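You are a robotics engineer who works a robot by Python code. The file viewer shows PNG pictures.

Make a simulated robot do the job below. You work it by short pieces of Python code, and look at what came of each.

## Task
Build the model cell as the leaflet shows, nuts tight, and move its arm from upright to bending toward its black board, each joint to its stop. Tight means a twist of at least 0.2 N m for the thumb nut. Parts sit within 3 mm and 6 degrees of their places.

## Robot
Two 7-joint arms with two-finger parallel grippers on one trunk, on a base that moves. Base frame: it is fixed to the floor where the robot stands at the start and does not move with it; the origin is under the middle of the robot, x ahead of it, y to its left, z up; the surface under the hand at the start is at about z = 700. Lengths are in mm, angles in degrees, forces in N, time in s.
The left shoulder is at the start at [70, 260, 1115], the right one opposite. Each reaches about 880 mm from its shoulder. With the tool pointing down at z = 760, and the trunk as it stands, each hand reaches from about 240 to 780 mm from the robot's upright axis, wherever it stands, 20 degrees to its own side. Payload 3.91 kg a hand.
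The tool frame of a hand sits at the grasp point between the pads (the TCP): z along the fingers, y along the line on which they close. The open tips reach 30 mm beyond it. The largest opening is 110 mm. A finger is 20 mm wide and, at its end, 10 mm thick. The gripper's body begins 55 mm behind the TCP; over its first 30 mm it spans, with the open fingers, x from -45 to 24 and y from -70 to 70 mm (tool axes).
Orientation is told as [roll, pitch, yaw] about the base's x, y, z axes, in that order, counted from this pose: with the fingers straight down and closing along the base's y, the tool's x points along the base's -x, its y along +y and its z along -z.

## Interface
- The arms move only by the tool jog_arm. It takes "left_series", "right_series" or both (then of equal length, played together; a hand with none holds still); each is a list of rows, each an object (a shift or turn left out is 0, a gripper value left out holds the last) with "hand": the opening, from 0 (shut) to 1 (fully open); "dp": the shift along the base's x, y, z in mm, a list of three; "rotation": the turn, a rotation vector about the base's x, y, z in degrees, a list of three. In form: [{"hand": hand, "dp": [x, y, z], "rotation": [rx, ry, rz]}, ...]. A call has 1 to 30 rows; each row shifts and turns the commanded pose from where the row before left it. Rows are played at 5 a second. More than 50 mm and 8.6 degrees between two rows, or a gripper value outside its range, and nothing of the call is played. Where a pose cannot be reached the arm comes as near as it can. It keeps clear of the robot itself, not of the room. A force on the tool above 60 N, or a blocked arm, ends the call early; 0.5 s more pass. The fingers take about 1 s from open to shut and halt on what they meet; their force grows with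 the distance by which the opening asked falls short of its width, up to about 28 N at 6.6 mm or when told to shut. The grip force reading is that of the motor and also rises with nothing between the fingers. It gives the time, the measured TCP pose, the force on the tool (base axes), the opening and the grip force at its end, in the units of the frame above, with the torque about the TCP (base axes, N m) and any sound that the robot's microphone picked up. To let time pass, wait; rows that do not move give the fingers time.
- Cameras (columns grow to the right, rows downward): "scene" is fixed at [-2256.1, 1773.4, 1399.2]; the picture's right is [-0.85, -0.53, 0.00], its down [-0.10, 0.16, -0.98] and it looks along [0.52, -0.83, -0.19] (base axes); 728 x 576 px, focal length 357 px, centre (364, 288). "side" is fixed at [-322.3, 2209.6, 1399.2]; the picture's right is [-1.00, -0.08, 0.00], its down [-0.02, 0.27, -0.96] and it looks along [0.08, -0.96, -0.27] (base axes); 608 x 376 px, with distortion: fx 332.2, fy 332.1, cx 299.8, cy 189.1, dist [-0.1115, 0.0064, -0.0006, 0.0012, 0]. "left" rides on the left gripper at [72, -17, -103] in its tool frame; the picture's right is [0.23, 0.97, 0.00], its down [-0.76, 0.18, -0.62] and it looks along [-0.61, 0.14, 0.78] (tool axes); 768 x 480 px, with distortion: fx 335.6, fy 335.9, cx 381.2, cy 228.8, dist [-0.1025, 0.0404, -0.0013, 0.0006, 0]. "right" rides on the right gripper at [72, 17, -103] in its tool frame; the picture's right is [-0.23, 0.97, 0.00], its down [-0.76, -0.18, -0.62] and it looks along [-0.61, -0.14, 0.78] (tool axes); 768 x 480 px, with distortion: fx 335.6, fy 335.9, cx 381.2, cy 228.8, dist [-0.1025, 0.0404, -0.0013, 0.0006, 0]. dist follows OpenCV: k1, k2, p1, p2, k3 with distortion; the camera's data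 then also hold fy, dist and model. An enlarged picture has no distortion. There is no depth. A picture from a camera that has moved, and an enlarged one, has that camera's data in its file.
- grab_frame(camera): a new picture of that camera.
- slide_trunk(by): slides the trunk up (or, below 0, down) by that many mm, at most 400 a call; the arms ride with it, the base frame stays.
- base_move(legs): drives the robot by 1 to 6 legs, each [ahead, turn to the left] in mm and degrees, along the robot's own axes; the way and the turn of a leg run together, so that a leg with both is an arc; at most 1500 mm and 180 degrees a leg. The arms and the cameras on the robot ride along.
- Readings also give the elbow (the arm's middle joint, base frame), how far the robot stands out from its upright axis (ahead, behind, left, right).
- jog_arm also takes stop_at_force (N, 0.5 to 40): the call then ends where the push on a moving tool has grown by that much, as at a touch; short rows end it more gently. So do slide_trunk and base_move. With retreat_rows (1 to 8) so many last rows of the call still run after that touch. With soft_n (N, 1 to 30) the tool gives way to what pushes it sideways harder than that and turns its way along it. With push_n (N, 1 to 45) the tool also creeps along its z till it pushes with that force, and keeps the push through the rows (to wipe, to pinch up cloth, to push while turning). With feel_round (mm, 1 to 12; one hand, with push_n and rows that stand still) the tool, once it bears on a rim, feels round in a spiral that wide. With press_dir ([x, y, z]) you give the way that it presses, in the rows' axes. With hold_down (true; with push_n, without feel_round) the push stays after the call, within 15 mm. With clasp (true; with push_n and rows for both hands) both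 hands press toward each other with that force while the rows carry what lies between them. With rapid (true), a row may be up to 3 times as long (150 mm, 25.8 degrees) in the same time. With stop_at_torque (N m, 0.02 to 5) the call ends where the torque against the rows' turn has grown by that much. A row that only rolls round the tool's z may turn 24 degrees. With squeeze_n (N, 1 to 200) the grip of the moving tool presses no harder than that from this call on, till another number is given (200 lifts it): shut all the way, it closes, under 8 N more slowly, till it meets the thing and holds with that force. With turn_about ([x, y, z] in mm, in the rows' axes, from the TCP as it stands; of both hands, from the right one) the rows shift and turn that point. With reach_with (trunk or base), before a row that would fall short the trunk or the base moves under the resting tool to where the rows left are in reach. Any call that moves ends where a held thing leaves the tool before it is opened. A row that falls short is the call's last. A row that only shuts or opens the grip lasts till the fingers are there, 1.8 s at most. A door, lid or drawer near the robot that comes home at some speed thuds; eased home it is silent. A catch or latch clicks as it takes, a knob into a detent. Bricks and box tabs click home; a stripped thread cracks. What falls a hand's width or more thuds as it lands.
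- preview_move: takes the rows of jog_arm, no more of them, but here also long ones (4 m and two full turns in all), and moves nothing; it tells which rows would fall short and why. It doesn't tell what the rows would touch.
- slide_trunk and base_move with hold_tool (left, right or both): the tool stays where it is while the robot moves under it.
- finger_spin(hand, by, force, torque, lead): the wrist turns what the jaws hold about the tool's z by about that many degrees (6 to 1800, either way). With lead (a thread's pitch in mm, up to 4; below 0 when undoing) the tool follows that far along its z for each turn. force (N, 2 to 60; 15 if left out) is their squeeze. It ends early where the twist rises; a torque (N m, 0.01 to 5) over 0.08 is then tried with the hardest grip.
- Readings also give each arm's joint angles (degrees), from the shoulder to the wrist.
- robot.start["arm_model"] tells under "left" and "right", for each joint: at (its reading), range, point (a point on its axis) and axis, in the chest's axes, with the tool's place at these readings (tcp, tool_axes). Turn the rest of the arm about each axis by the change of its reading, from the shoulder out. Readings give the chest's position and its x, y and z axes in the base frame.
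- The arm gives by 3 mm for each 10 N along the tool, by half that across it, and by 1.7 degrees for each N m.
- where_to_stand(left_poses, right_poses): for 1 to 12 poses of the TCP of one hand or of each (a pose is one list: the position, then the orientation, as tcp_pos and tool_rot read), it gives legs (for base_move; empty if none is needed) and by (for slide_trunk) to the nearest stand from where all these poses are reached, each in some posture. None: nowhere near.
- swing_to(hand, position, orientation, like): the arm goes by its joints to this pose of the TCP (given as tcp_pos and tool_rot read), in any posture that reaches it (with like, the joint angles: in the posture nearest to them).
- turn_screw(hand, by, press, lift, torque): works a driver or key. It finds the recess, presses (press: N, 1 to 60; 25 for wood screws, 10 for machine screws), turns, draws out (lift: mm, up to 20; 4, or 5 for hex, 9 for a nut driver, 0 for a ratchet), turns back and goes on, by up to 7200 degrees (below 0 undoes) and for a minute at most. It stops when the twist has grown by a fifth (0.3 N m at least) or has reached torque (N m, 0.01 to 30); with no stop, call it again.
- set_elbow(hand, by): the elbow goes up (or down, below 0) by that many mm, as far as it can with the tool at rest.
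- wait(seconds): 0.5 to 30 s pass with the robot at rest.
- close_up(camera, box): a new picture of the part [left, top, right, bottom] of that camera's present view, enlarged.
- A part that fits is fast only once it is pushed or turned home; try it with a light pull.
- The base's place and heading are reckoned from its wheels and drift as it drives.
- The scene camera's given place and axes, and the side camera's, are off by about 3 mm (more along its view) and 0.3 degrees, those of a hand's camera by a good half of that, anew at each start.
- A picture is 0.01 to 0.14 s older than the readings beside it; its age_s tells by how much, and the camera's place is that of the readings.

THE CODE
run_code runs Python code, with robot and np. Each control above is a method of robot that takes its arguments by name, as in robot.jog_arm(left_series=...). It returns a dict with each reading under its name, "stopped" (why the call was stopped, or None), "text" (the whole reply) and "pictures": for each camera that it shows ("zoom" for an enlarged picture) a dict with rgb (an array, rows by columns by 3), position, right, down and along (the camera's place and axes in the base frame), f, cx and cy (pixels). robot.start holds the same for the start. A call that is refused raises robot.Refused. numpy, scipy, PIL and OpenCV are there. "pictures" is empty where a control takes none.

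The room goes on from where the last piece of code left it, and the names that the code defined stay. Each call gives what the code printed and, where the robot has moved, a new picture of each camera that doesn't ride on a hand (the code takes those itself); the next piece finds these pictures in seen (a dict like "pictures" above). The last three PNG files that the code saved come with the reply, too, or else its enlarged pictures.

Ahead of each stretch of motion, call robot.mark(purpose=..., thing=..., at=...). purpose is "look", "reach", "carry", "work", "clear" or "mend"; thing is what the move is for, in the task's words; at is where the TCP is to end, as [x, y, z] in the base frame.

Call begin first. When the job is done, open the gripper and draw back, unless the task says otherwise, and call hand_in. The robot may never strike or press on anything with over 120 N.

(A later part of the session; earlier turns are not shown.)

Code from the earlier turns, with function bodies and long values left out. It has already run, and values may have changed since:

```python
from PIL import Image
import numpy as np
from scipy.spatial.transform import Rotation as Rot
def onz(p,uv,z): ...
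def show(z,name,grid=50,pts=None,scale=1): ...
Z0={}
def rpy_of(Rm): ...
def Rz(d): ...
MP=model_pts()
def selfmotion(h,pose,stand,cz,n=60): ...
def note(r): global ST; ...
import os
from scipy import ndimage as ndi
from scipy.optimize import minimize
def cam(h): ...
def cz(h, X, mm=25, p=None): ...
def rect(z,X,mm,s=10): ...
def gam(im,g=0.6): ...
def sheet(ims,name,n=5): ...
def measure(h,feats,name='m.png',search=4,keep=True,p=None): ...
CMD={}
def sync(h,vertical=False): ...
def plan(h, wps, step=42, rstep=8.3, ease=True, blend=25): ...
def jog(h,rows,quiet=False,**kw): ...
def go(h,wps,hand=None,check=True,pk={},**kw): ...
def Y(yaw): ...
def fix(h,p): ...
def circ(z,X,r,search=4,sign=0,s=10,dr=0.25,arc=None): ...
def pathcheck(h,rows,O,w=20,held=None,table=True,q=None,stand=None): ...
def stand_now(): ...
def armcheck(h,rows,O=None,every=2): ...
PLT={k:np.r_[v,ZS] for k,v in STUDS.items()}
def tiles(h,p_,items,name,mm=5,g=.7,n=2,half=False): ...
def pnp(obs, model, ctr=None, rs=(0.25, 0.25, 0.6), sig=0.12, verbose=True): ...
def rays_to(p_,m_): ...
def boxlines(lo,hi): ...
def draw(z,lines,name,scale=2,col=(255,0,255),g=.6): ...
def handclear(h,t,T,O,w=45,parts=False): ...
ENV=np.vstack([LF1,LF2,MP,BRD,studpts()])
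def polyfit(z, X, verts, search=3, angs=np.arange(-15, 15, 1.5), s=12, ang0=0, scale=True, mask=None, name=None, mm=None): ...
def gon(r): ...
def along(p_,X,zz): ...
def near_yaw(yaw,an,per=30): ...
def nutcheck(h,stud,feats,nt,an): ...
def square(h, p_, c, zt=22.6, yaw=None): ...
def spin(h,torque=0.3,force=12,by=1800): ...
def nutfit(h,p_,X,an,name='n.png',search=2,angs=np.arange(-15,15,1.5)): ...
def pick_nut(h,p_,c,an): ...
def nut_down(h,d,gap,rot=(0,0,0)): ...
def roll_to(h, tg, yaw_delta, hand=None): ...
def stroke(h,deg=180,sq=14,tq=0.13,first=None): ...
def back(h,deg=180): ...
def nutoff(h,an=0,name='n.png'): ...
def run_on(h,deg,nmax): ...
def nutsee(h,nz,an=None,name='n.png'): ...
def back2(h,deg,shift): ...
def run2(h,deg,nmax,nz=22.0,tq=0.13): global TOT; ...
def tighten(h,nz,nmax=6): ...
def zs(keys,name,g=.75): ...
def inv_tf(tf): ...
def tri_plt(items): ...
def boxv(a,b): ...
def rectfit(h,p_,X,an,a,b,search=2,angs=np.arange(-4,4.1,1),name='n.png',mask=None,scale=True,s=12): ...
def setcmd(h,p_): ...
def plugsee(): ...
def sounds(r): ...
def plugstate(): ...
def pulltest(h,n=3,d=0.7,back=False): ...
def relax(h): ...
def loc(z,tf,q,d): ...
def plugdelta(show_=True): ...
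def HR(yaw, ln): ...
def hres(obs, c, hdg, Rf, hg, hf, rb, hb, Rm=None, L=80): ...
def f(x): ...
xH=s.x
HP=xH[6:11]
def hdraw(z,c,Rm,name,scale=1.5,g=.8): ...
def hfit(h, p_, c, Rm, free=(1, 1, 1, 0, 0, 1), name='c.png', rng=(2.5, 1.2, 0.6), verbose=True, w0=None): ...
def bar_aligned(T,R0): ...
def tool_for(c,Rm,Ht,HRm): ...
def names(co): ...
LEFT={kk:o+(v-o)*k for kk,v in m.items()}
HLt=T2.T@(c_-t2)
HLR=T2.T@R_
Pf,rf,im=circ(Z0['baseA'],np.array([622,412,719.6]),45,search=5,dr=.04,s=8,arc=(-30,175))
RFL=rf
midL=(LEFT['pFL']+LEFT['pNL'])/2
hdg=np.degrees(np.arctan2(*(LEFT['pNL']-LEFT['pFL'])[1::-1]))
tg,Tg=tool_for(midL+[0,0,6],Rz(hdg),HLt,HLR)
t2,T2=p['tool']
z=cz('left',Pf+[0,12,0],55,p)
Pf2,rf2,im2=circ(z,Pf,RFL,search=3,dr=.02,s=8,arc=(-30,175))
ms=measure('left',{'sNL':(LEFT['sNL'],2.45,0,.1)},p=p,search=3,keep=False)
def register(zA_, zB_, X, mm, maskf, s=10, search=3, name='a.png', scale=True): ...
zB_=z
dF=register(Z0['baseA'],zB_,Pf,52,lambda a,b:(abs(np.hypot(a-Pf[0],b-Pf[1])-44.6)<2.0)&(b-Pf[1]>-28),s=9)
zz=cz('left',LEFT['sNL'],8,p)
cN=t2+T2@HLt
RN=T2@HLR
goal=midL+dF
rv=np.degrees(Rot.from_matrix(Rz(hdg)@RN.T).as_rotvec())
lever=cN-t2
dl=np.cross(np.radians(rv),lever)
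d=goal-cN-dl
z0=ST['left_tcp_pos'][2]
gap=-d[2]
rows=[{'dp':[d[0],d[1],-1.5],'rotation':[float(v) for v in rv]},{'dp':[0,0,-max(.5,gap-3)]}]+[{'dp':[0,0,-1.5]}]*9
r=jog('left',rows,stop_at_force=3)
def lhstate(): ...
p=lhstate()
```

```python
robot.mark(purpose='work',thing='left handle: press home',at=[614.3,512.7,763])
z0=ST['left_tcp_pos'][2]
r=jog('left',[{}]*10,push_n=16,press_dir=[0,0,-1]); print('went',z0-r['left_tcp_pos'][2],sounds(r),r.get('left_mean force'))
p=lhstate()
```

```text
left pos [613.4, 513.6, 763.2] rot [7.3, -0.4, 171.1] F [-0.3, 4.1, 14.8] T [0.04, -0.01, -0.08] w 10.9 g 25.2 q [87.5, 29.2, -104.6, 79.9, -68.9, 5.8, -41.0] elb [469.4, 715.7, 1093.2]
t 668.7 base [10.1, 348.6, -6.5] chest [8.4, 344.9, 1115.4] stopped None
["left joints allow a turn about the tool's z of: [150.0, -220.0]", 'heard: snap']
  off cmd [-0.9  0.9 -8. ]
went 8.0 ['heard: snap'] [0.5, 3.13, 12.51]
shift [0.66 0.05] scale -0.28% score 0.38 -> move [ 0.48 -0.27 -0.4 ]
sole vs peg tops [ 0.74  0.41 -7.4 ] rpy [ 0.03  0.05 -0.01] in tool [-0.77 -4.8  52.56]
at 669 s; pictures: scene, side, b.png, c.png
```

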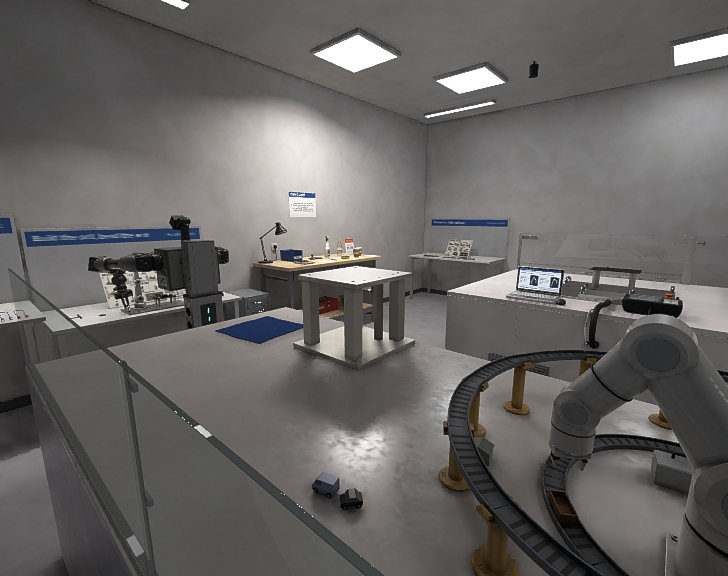

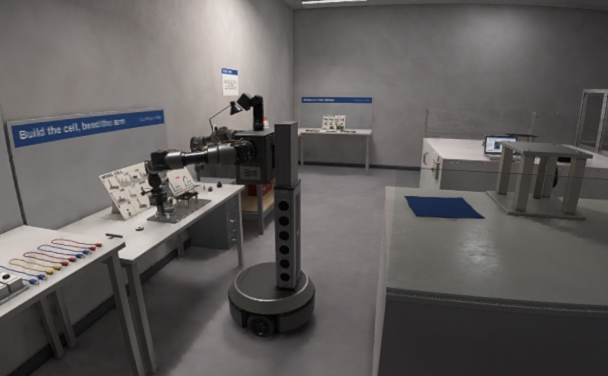

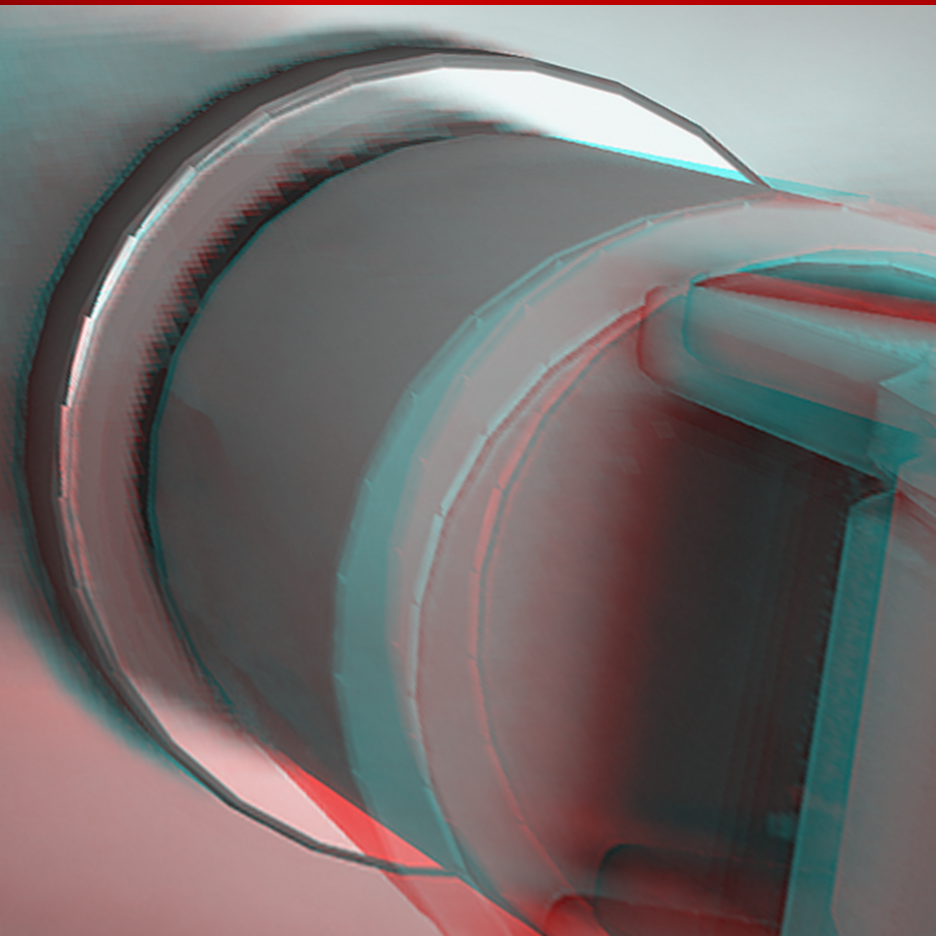

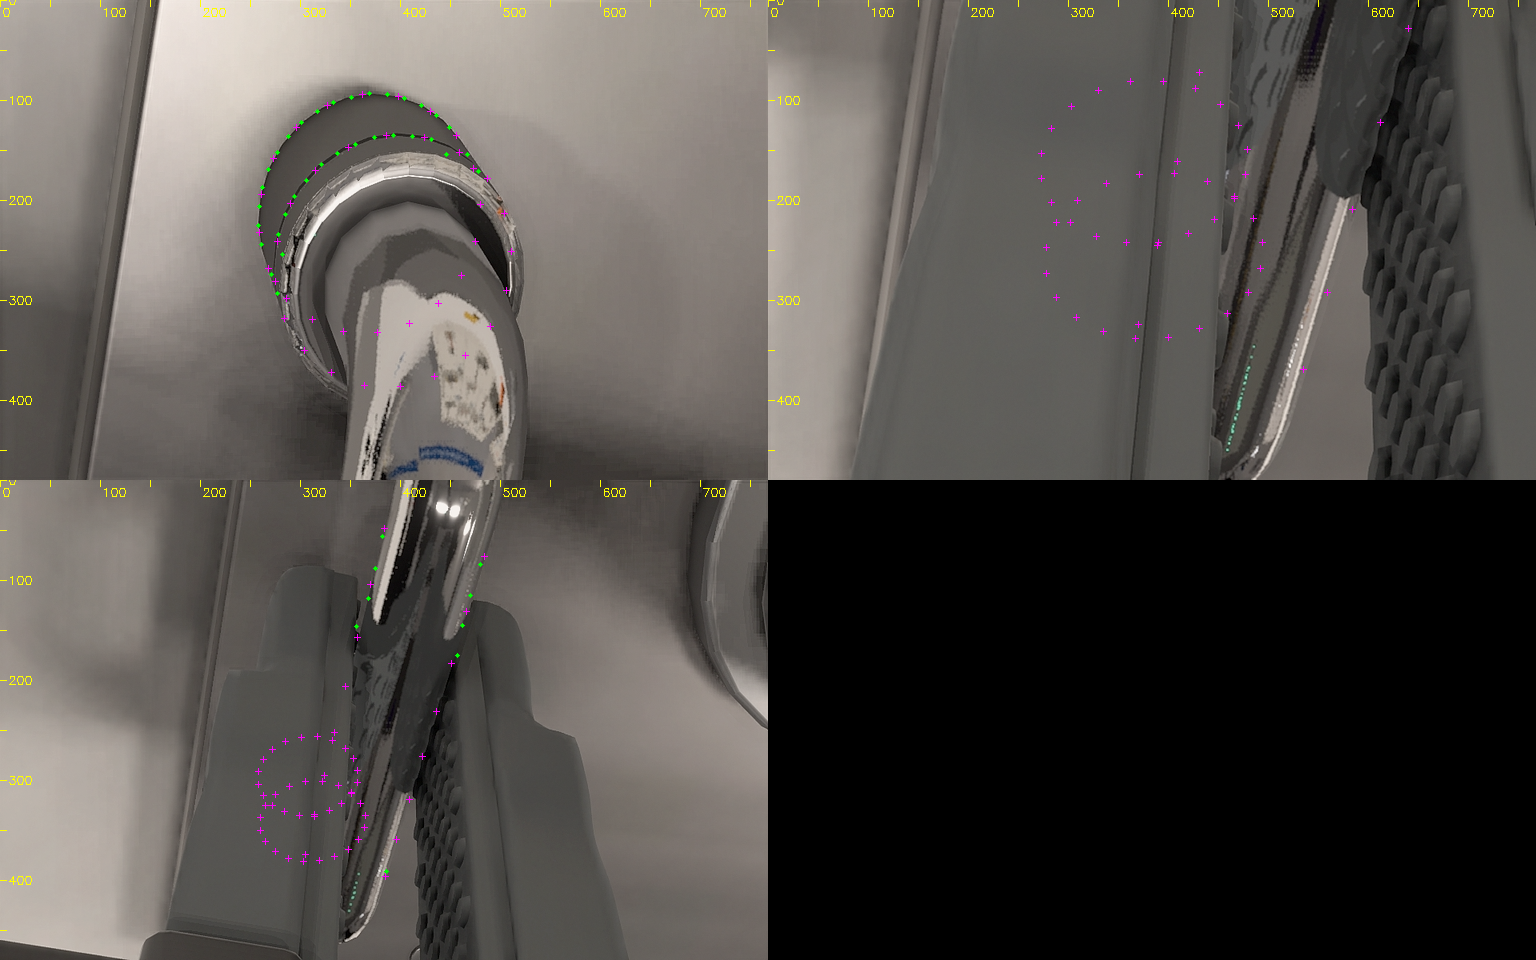

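```python
def lightpull(h,N=4,k=2.15):
    F=ST[h+'_force'][2]; d=(F+N)/k; n=max(2,int(np.ceil(d/4))); z0=ST[h+'_tcp_pos'][2]
    r=jog(h,[{'dp':[0,0,d/n]}]*n+[{}]*3,quiet=True); sync(h); print('pull',r.get(h+'_mean force'),'rose',round(r[h+'_tcp_pos'][2]-z0,1),sounds(r)); return r
robot.mark(purpose='work',thing='left handle: light pull',at=[613.4,513.6,763.5])
r=lightpull('left',4.5)
```

```text
pull [0.17, 2.73, -3.39] rose 0.0 []
at 670 s; pictures: scene, side
```

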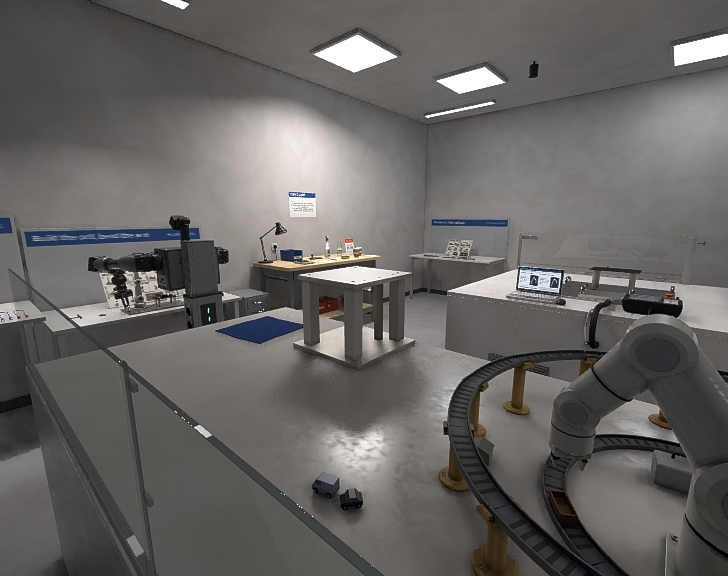

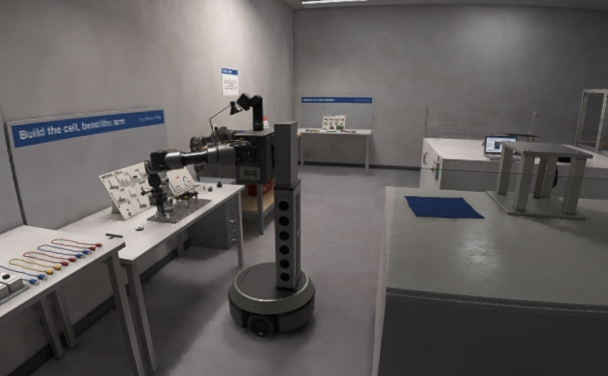

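```python
import time
for h in ('left','right'): print(h,[j['range'] for j in robot.start['arm_model'][h]['joints']] if 'joints' in robot.start['arm_model'][h] else robot.start['arm_model'][h])
zg=Z0['c_gb']; print(zg['position'])
for hh in (22,24,26,28):
    Tt=np.array([onz(zg,q,698.6+hh) for q in [(987-768,166),(1132-768,158),(1233-768,334),(1100-768,342)]]); print(hh,Tt[:2,:2].ravel(),np.linalg.norm(Tt[0]-Tt[1]).round(1),np.linalg.norm(Tt[2]-Tt[1]).round(1),Tt.mean(0),np.degrees(np.arctan2(*(Tt[2]-Tt[1]+Tt[3]-Tt[0])[1::-1])).round(1))
print([onz(zg,q,698.6) for q in [(1060-768,75),(1194-768,66),(1281-768,238)]])
zo=Z0['or1a']; print([onz(zo,q,698.6) for q in [(1100-768,642-480),(1251-768,692-480),(1240-768,777-480)]])
ims=[]
for k in ('or1a','or1b'):
    show(Z0[k],'t.png'); ims.append(np.array(Image.open('t.png')))
os.remove('t.png'); sheet(ims,'a.png',2)
```

```text
left {'at': [127.18, 30.82, -118.69, 88.18, -83.65, 31.49, 141.06], 'range': [[-66.0, 170.0], [-23.0, 147.0], [-147.0, 147.0], [2.0, 144.0], [-84.0, 84.0], [-115.0, 115.0], [-172.0, 172.0]], 'point': [[69.8, 187.7, 0.1], [69.8, 260.1, 0.1], [147.5, 318.2, 59.0], [348.8, 430.6, 193.1], [524.7, 276.2, 187.5], [556.3, 301.7, 121.4], [556.3, 301.7, 66.4]], 'axis': [[0.0, -1.0, -0.0001], [-0.6045, -0.0001, 0.7966], [-0.6841, -0.5123, -0.5192], [0.3344, 0.4123, -0.8475], [-0.6631, -0.536, -0.5224], [-0.6286, 0.7778, -0.0001], [-0.0002, 0.0, 1.0]], 'slides': [False, False, False, False, False, False, False], 'tcp': [556.3, 301.7, -68.6], 'tool_axes': [[-1.0, 0.0, -0.0002], [0.0, 1.0, 0.0], [0.0002, 0.0, -1.0]]}
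right {'at': [126.74, 18.32, -84.17, 123.19, -83.65, 38.48, -161.07], 'range': [[-66.0, 170.0], [-23.0, 147.0], [-147.0, 147.0], [2.0, 144.0], [-84.0, 84.0], [-115.0, 115.0], [-172.0, 172.0]], 'point': [[69.8, -187.9, 0.1], [69.8, -260.2, 0.1], [156.2, -295.9, 64.5], [363.5, -349.9, 223.3], [326.7, -118.7, 222.6], [372.3, -103.0, 161.9], [372.3, -103.0, 106.9]], 'axis': [[0.0, -1.0, -0.0001], [0.5983, 0.0001, -0.8013], [0.7607, -0.3143, 0.568], [-0.6208, -0.0965, 0.778], [0.7404, 0.2539, 0.6223], [-0.3247, 0.9458, 0.0005], [-0.0001, 0.0005, -1.0]], 'slides': [False, False, False, False, False, False, False], 'tcp': [372.3, -102.9, -28.1], 'tool_axes': [[-1.0, -0.0003, 0.0001], [-0.0003, 1.0, 0.0005], [-0.0001, 0.0005, -1.0]]}
[ 402.21 -336.99  926.91]
22 [ 562.92 -136.31  537.12 -140.88] 26.2 45.0 [ 545.92 -116.37  720.6 ] 100.4
24 [ 561.36 -138.26  535.81 -142.79] 25.9 44.6 [ 544.53 -118.51  722.6 ] 100.4
26 [ 559.8  -140.2   534.51 -144.69] 25.7 44.1 [ 543.14 -120.65  724.6 ] 100.4
28 [ 558.25 -142.15  533.2  -146.59] 25.4 43.7 [ 541.74 -122.79  726.6 ] 100.4
[array([ 559.79, -139.58,  698.6 ]), array([ 534.61, -144.32,  698.6 ]), array([ 526.84, -101.08,  698.6 ])]
[array([731.56, 314.62, 698.6 ]), array([717.32, 321.09, 698.6 ]), array([721.67, 330.84, 698.6 ])]
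at 670 s; pictures: a.png
```

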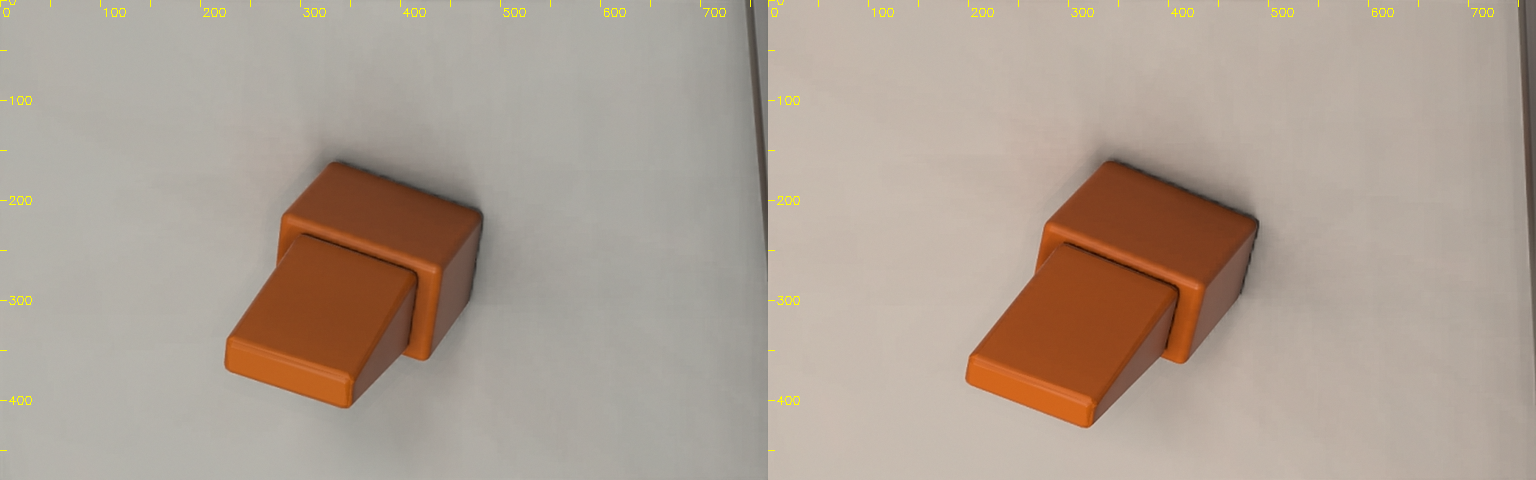

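```python
RNG=np.array(robot.start['arm_model']['right']['range'])
def marg(h,pos,Rm,st_,ch,n=10):
    Q,P=selfmotion(h,list(pos)+list(rpy_of(Rm)),st_,ch,n=n)
    if len(Q)==0: return -1
    m_=np.minimum(Q[:,:6]-RNG[:6,0],RNG[:6,1]-Q[:,:6]); m_[:,3]-=8
    return m_.min(1).max()
t0=time.time()
PO={'cam':(500,-227,735),'gb':(543,-120,735),'f1':(726,323,738),'f2':(945,42,742),'Tc':(653,408,1112),'Tf':(602,428,1185)}
st,cz_=stand_now(); hd=np.radians(st[2])
for d,turn in [(204,0),(204,8),(204,15),(240,0),(240,8),(240,15),(270,8)]:
    a=hd+np.radians(turn/2); s2=(st[0]+d*np.cos(a),st[1]+d*np.sin(a),st[2]+turn)
    for ch in (1120,1170,1220,1270):
        print(d,turn,ch,{k:round(marg('right',v,Y(170),s2,ch)) for k,v in PO.items()},'L',round(marg('left',(653,408,1170),Y(170),s2,ch)))
print(time.time()-t0)
```

```text
204 0 1120 {'cam': 21, 'gb': 15, 'f1': 10, 'f2': -1, 'Tc': 2, 'Tf': 1} L 14
204 0 1170 {'cam': 28, 'gb': 21, 'f1': 9, 'f2': -1, 'Tc': 3, 'Tf': 2} L 12
204 0 1220 {'cam': 35, 'gb': 28, 'f1': 6, 'f2': -1, 'Tc': 3, 'Tf': 3} L 12
204 0 1270 {'cam': 36, 'gb': 34, 'f1': 2, 'f2': -1, 'Tc': 3, 'Tf': 2} L 13
204 8 1120 {'cam': 21, 'gb': 12, 'f1': 20, 'f2': -1, 'Tc': 14, 'Tf': 12} L 19
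204 8 1170 {'cam': 24, 'gb': 18, 'f1': 22, 'f2': -1, 'Tc': 15, 'Tf': 13} L 16
204 8 1220 {'cam': 27, 'gb': 25, 'f1': 21, 'f2': -1, 'Tc': 15, 'Tf': 13} L 15
204 8 1270 {'cam': 22, 'gb': 33, 'f1': 19, 'f2': -1, 'Tc': 14, 'Tf': 13} L 15
204 15 1120 {'cam': 9, 'gb': 10, 'f1': 25, 'f2': 9, 'Tc': 16, 'Tf': 14} L 20
204 15 1170 {'cam': 14, 'gb': 16, 'f1': 22, 'f2': -1, 'Tc': 18, 'Tf': 14} L 17
204 15 1220 {'cam': 13, 'gb': 23, 'f1': 23, 'f2': -1, 'Tc': 18, 'Tf': 14} L 14
204 15 1270 {'cam': 15, 'gb': 26, 'f1': 28, 'f2': -1, 'Tc': 20, 'Tf': 17} L 13
240 0 1120 {'cam': 17, 'gb': 9, 'f1': 12, 'f2': -1, 'Tc': 4, 'Tf': 3} L 16
240 0 1170 {'cam': 23, 'gb': 16, 'f1': 11, 'f2': -1, 'Tc': 5, 'Tf': 4} L 14
240 0 1220 {'cam': 30, 'gb': 23, 'f1': 10, 'f2': -1, 'Tc': 4, 'Tf': 4} L 10
240 0 1270 {'cam': 36, 'gb': 31, 'f1': 7, 'f2': -1, 'Tc': 4, 'Tf': 3} L 7
240 8 1120 {'cam': 15, 'gb': 6, 'f1': 22, 'f2': 16, 'Tc': 16, 'Tf': 13} L 14
240 8 1170 {'cam': 18, 'gb': 13, 'f1': 20, 'f2': 3, 'Tc': 16, 'Tf': 14} L 13
240 8 1220 {'cam': 19, 'gb': 20, 'f1': 22, 'f2': -1, 'Tc': 15, 'Tf': 14} L 13
240 8 1270 {'cam': 21, 'gb': 29, 'f1': 20, 'f2': -1, 'Tc': 14, 'Tf': 13} L 12
240 15 1120 {'cam': 10, 'gb': 6, 'f1': 25, 'f2': 19, 'Tc': 13, 'Tf': 12} L 21
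240 15 1170 {'cam': 17, 'gb': 12, 'f1': 25, 'f2': 24, 'Tc': 17, 'Tf': 11} L 17
240 15 1220 {'cam': 11, 'gb': 19, 'f1': 24, 'f2': 15, 'Tc': 15, 'Tf': 12} L 18
240 15 1270 {'cam': 12, 'gb': 26, 'f1': 26, 'f2': -1, 'Tc': 17, 'Tf': 16} L 12
270 8 1120 {'cam': 13, 'gb': 2, 'f1': 22, 'f2': 19, 'Tc': 16, 'Tf': 14} L 17
270 8 1170 {'cam': 16, 'gb': 9, 'f1': 21, 'f2': 21, 'Tc': 16, 'Tf': 14} L 17
270 8 1220 {'cam': 17, 'gb': 16, 'f1': 22, 'f2': 13, 'Tc': 15, 'Tf': 13} L 15
270 8 1270 {'cam': 20, 'gb': 24, 'f1': 21, 'f2': -1, 'Tc': 14, 'Tf': 12} L 11
20.85794973373413
at 670 s; pictures: none, as the robot has not moved
```

```python
zs1=robot.close_up(camera='side',box=[100,170,320,345])['pictures']['zoom']; zz=dict(zs1); zz['rgb']=gam(zs1['rgb'],.6)
a_=np.linspace(0,2*np.pi,36,endpoint=False)
ringp=np.r_[np.c_[250+284*np.cos(a_),345+284*np.sin(a_),np.full(36,0)],np.c_[10+284*np.cos(a_),348+284*np.sin(a_),np.full(36,0)]]
show(zz,'a.png',pts=ringp,scale=1.6); print(zs1['rgb'].shape)
```

```text
(378, 608, 3)
at 670 s; pictures: a.png
```

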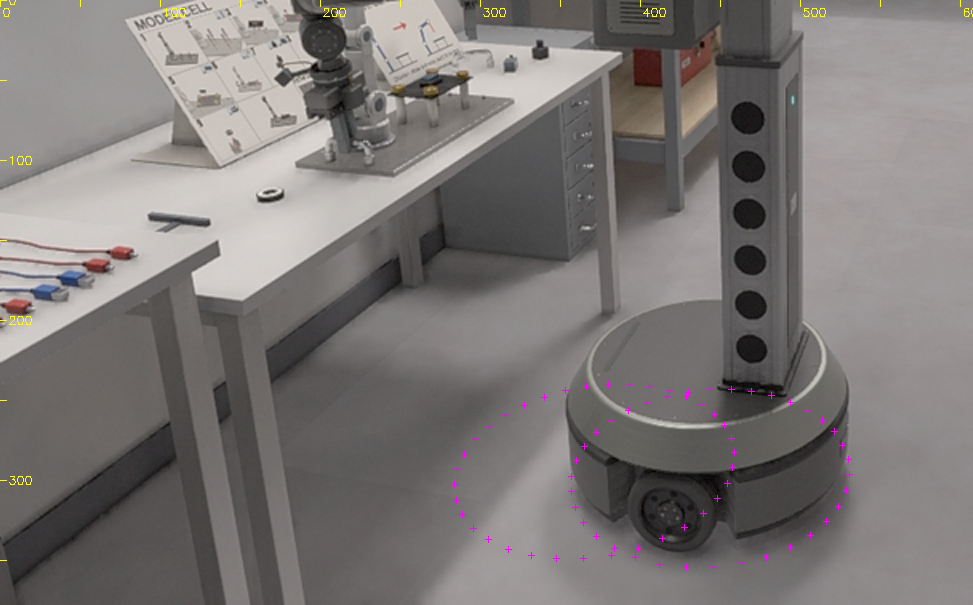

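```python
st,cz_=stand_now(); hd=np.radians(st[2]); DRV,TRN=240,13
chord=DRV*np.sin(np.radians(TRN/2))/np.radians(TRN/2); a=hd+np.radians(TRN/2); stW=(st[0]+chord*np.cos(a),st[1]+chord*np.sin(a),st[2]+TRN); print(st,stW)
preL=Rz(-TRN)@np.array([681-stW[0],645-stW[1],0])+[st[0],st[1],812]; print(preL)
robot.mark(purpose='clear',thing='left handle',at=[float(v) for v in preL])
r=jog('left',[{'hand':30/110,'dp':[0,-0.5,-1.5]},{}],quiet=True); sync('left')
t,T=CMD['left']
rowsL=plan('left',[(t-T[:,2]*48,None),((560,535,822),HR(168,4)),(preL,Y(165))]); rowsL[3]['hand']=62/110
pathcheck('left',rowsL,MP,w=45); tx=robot.preview_move(left_series=rowsL)['text']; assert 'every row is in reach' in tx,tx
r=jog('left',rowsL)
p=cam('left'); show(p,'a.png')
pRH=cam('right')
cRH,RRH=hfit('right',pRH,np.array([xH[3],xH[4],xH[12]]),Rz(xH[5]),rng=(1.6,.8,.5))
```

```text
(11.0, 346.0, np.float64(-6.505327042415276)) (np.float64(250.48552670220568), np.float64(345.97773396970763), np.float64(6.494672957584724))
[497.75 540.51 812.  ]
clearance along path [29, 34, 56, 80, 82]
left pos [499.4, 540.1, 810.5] rot [0.2, 0.3, 165.0] F [0.8, 1.0, -1.3] T [-0.01, 0.01, 0.03] w 61.9 g 0.0 q [99.2, 36.0, -113.4, 115.9, -70.3, -1.1, -20.1] elb [449.3, 756.3, 1154.7]
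t 672.3 base [10.1, 348.6, -6.5] chest [10.1, 344.5, 1117.0] stopped None
["left joints allow a turn about the tool's z of: [150.0, -190.0]"]
  off cmd [ 1.65 -0.41 -1.5 ]
handle step [-0.06  0.05  1.68  0.    0.    0.16] n [17, 17, 7, 6, 26] med res 0.16 c [ 634.66 -122.03  700.18] rpy [   0.      0.   -149.35] bar in tool [ 2.86 -3.99 66.61]
at 672 s; pictures: scene, side, a.png, c.png
```

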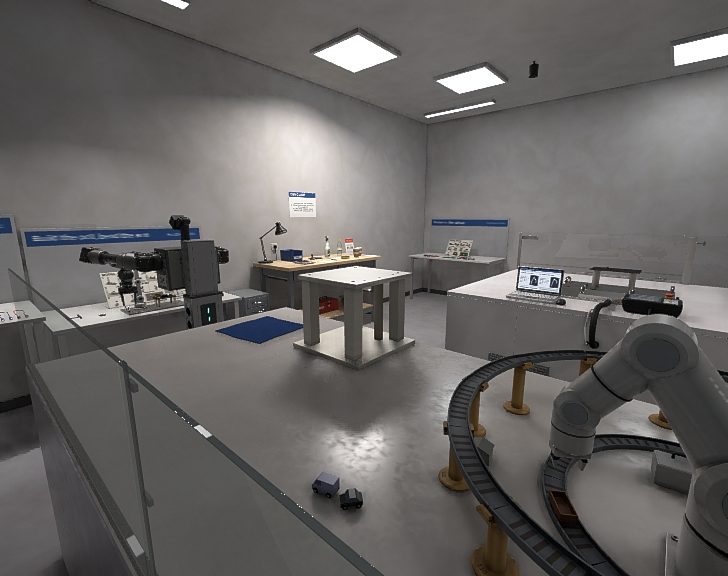

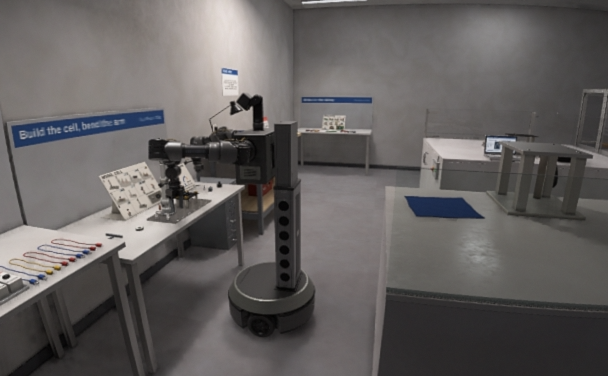

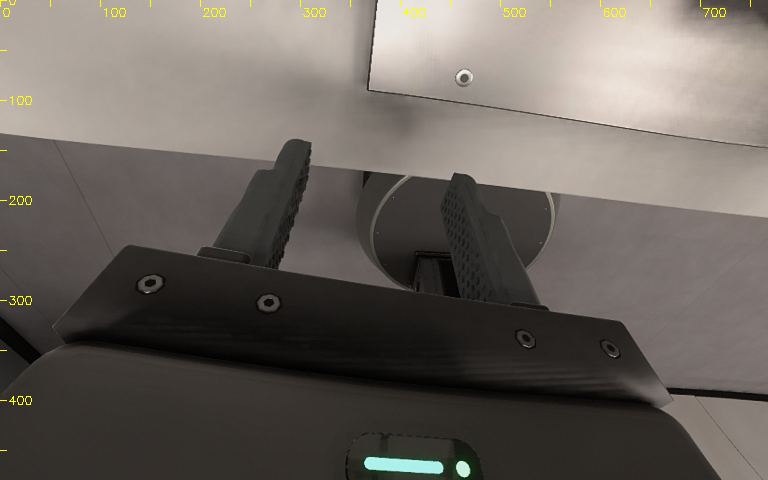

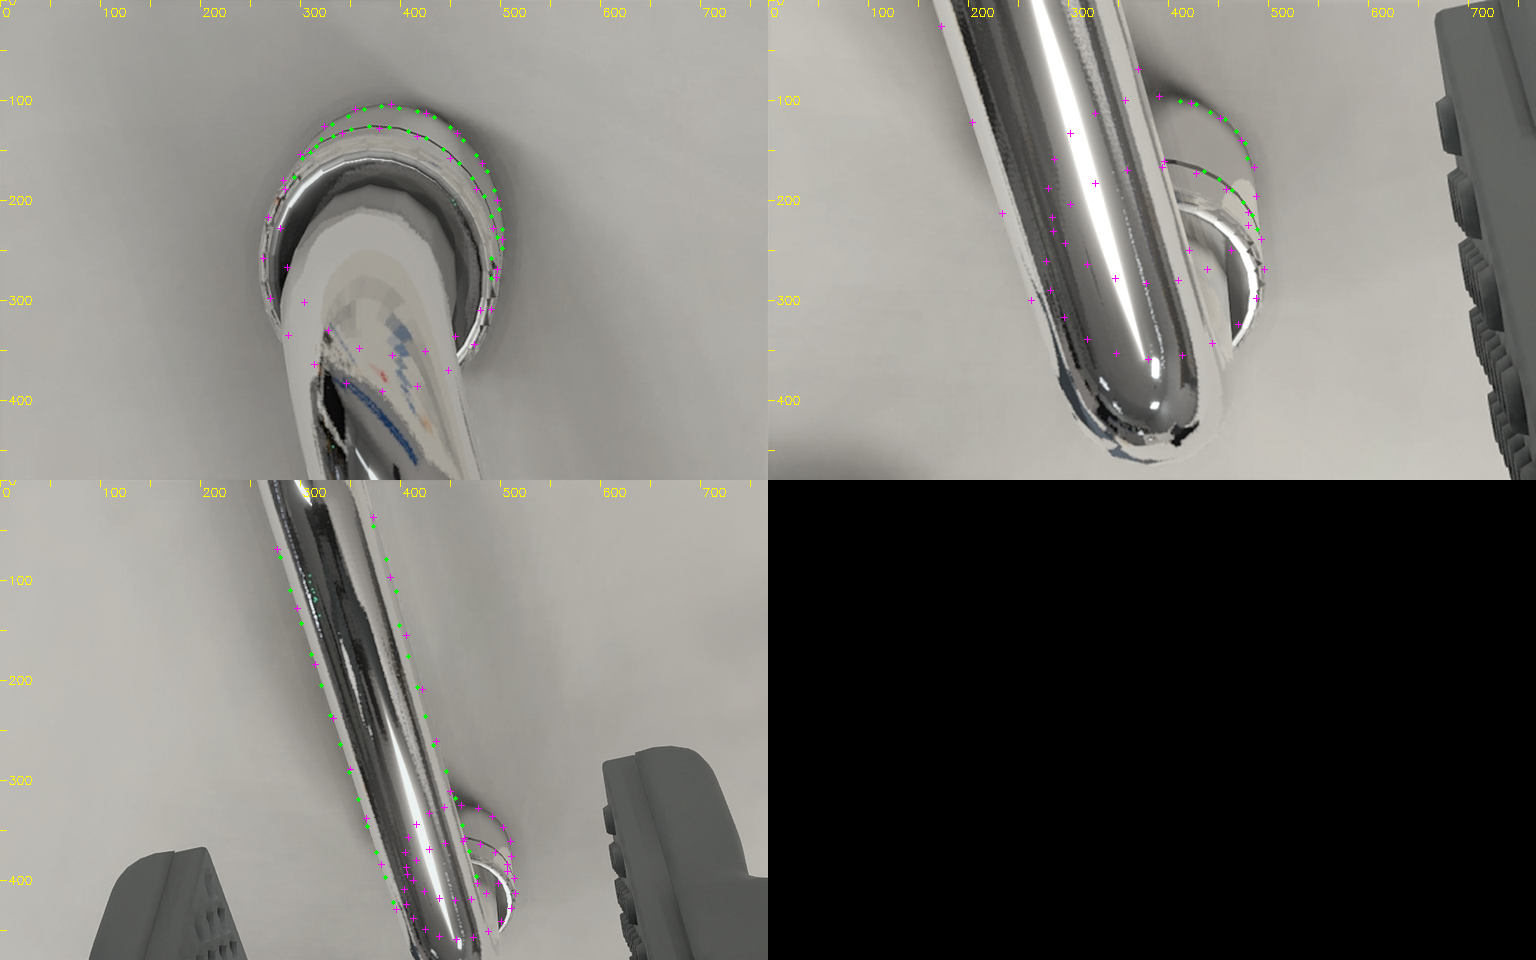

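```python
Rp=Y(210.65); pos=cRH+[0,0,HP[4]+14]
robot.mark(purpose='reach',thing='right handle',at=[float(v) for v in pos])
setcmd('right',pRH)
r=go('right',[(pos+[0,0,24],Rp),(pos,Rp)],hand=28,pk={'step':18,'blend':6})
p=cam('right'); t,T=p['tool']
cR2,RR2=hfit('right',p,cRH,RRH,rng=(2.2,1.0,.5))
print(rpy_of(T))
```

```text
right pos [634.7, -121.3, 754.5] rot [0.0, 0.0, -149.6] F [-1.5, -0.2, 0.1] T [0.03, 0.01, -0.02] w 28.3 g 0.1 q [88.4, 18.9, -131.7, 34.1, -61.6, 32.9, -102.5] elb [401.6, -62.3, 1085.2]
t 673.5 base [10.1, 348.6, -6.5] chest [10.3, 344.5, 1116.9] stopped None
["right joints allow a turn about the tool's z of: [290.0, -80.0]"]
  off cmd [0.04 0.73 1.12]
handle step [ 3.   -0.82 -4.39  0.    0.    0.52] n [17, 17, 7, 6, 26] med res 0.15 c [ 631.67 -122.85  695.79] rpy [   0.      0.   -148.83] bar in tool [-3.   -0.26 19.71]
[  -0.08    0.17 -149.63]
at 674 s; pictures: scene, side, c.png
```

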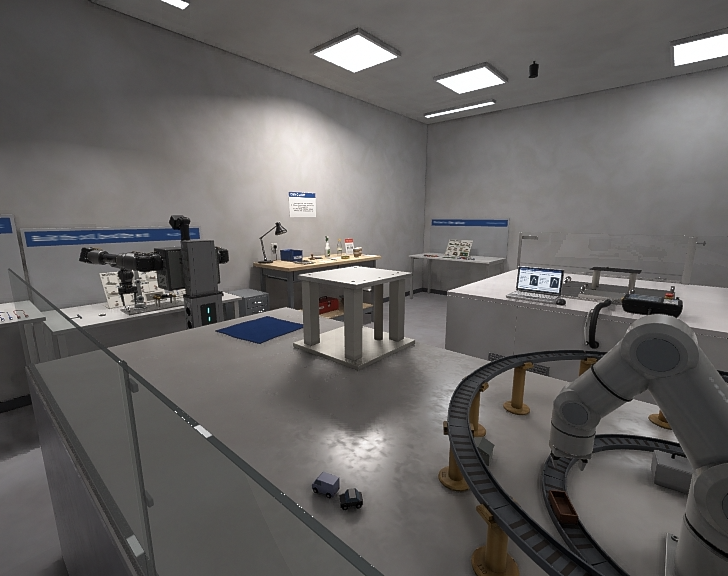

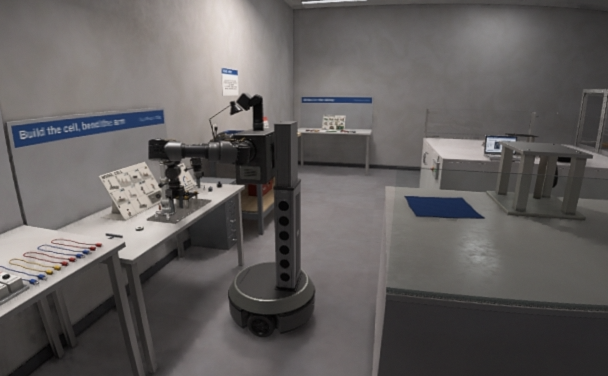

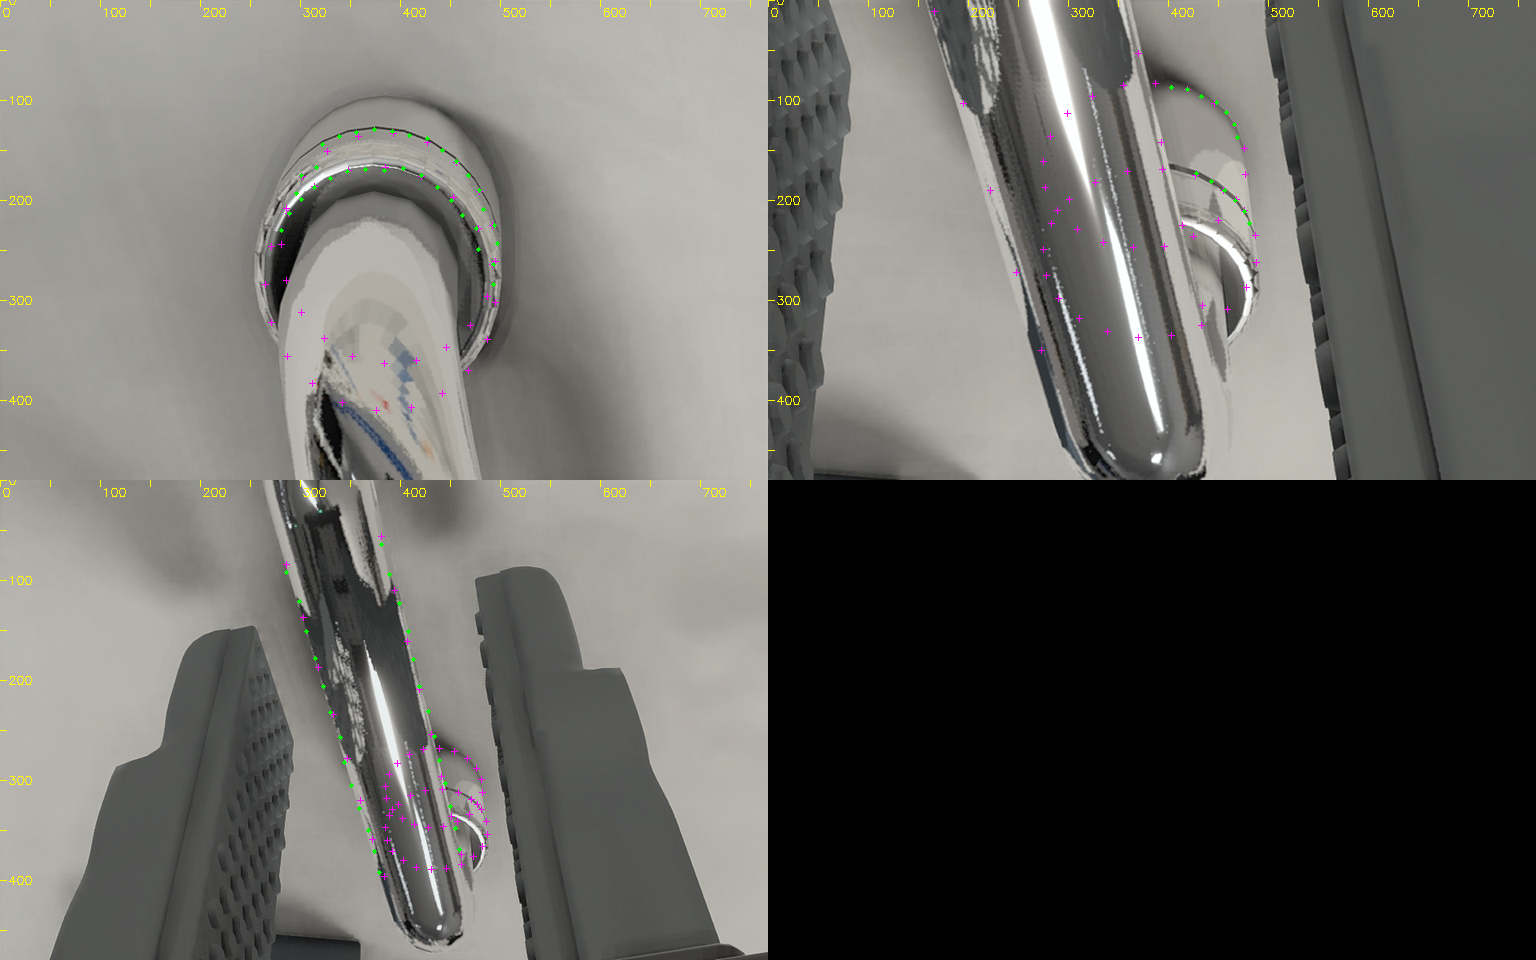

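```python
cR2,RR2=hfit('right',p,cRH+[0,0.3,0],RRH,rng=(.9,.6,.45))
```

```text
handle step [ 0.06  0.13  0.1   0.    0.   -0.11] n [17, 17, 6, 6, 26] med res 0.11 c [ 634.67 -121.87  700.28] rpy [   0.      0.   -149.46] bar in tool [ 0.1   0.4  15.23]
at 674 s; pictures: c.png
```

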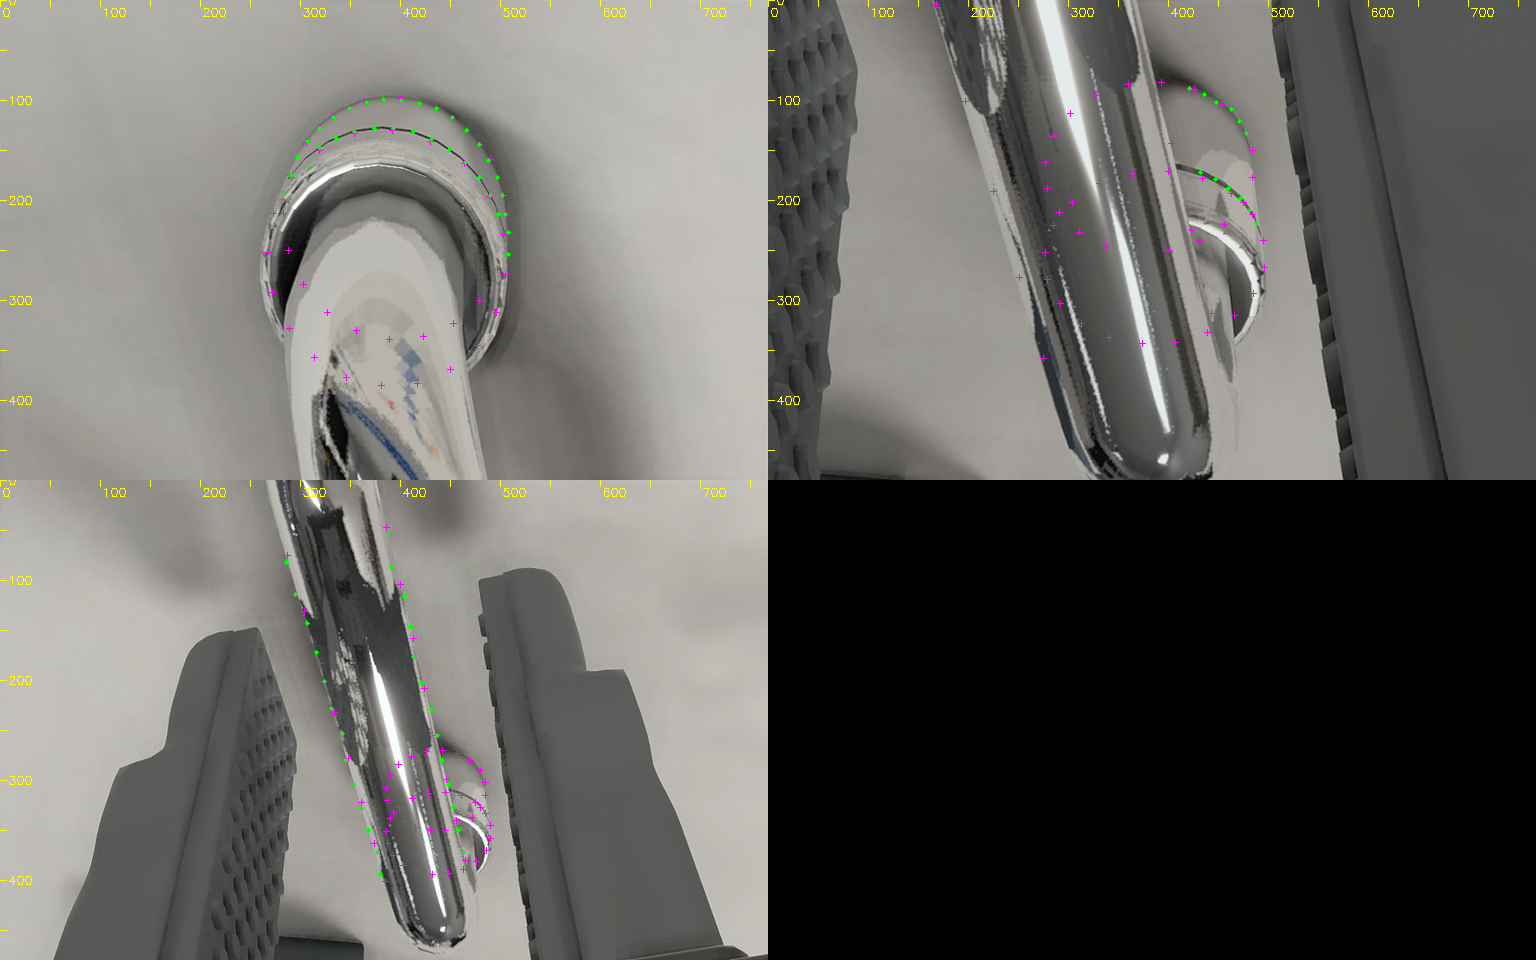

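```python
r=jog('right',[{'hand':0}],squeeze_n=8,quiet=True)
r=jog('right',[{'hand':0}],squeeze_n=200)
p=cam('right'); t2,T2=p['tool']
c0=t2+T2@(T.T@(cR2-t)); Rin=bar_aligned(T2,T2@T.T@RR2)
cR3,RR3=hfit('right',p,c0,Rin,free=(1,1,0,1,0,0),rng=(.8,.5),name='b.png')
HRt=T2.T@(cR3-t2); HRR=T2.T@RR3; print(HRt)
midR=(PLT['pFR']+PLT['pNR'])/2; hdgR=np.degrees(np.arctan2(*(PLT['pNR']-PLT['pFR'])[1::-1]))
tg,Tg=tool_for(midR+[0.8,2.6,7],Rz(hdgR+.3),HRt,HRR); print(hdgR,tg,rpy_of(Tg))
assert abs(HRt[1])<2
robot.mark(purpose='carry',thing='right handle to its pegs',at=[float(v) for v in tg])
fix('right',p); t=CMD['right'][0]
rowsR=plan('right',[(t+[0,0,36],None),((580,30,808),Y(186)),(tg+[-2,-14,18],Tg),(tg,Tg)],blend=14)
pathcheck('right',rowsR,ENV,w=12); tx=robot.preview_move(right_series=rowsR)['text']; assert 'every row is in reach' in tx,tx
r=jog('right',rowsR)
p=cam('right'); t2,T2=p['tool']; show(p,'a.png',pts=np.array([PLT[k]+[.8,2.6,0] for k in ('FR','NR','sFR','sNR','pFR','pNR')]))
```

```text
right pos [634.7, -122.0, 754.9] rot [-0.2, 0.0, -149.4] F [-0.5, -0.4, -1.0] T [-0.02, 0.0, 0.02] w 10.6 g 25.7 q [88.4, 18.8, -132.0, 34.0, -61.5, 33.2, -102.7] elb [401.4, -58.8, 1085.2]
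t 676.4 base [10.1, 348.6, -6.5] chest [10.3, 344.6, 1116.9] stopped None
["right joints allow a turn about the tool's z of: [290.0, -80.0]"]
  off cmd [0.04 0.03 1.52]
handle step [-0.82 -0.13  0.    0.93  0.    0.  ] n [17, 17, 0, 0, 9] med res 0.09 c [ 634.1  -121.54  698.89] rpy [   0.82   -0.22 -149.42] bar in tool [ 0.92 -0.36 15.24]
[ 0.8   0.33 54.43]
170.86844665188136 [549.4  125.81 781.44] [ -1.01   0.17 171.17]
clearance along path [65, 82, 98, 114, 126, 101, 70, 38, 23]
right pos [549.7, 126.7, 782.2] rot [-0.9, 0.1, 171.2] F [0.0, -1.1, -1.3] T [0.02, 0.01, -0.02] w 10.6 g 26.2 q [94.2, 17.0, -113.0, 85.7, -67.8, 5.8, -18.7] elb [407.8, -48.1, 1132.1]
t 678.8 base [10.1, 348.6, -6.5] chest [9.8, 344.4, 1116.7] stopped None
["right joints allow a turn about the tool's z of: [190.0, -170.0]"]
  off cmd [0.3  0.89 0.76]
at 679 s; pictures: scene, side, b.png, a.png
```

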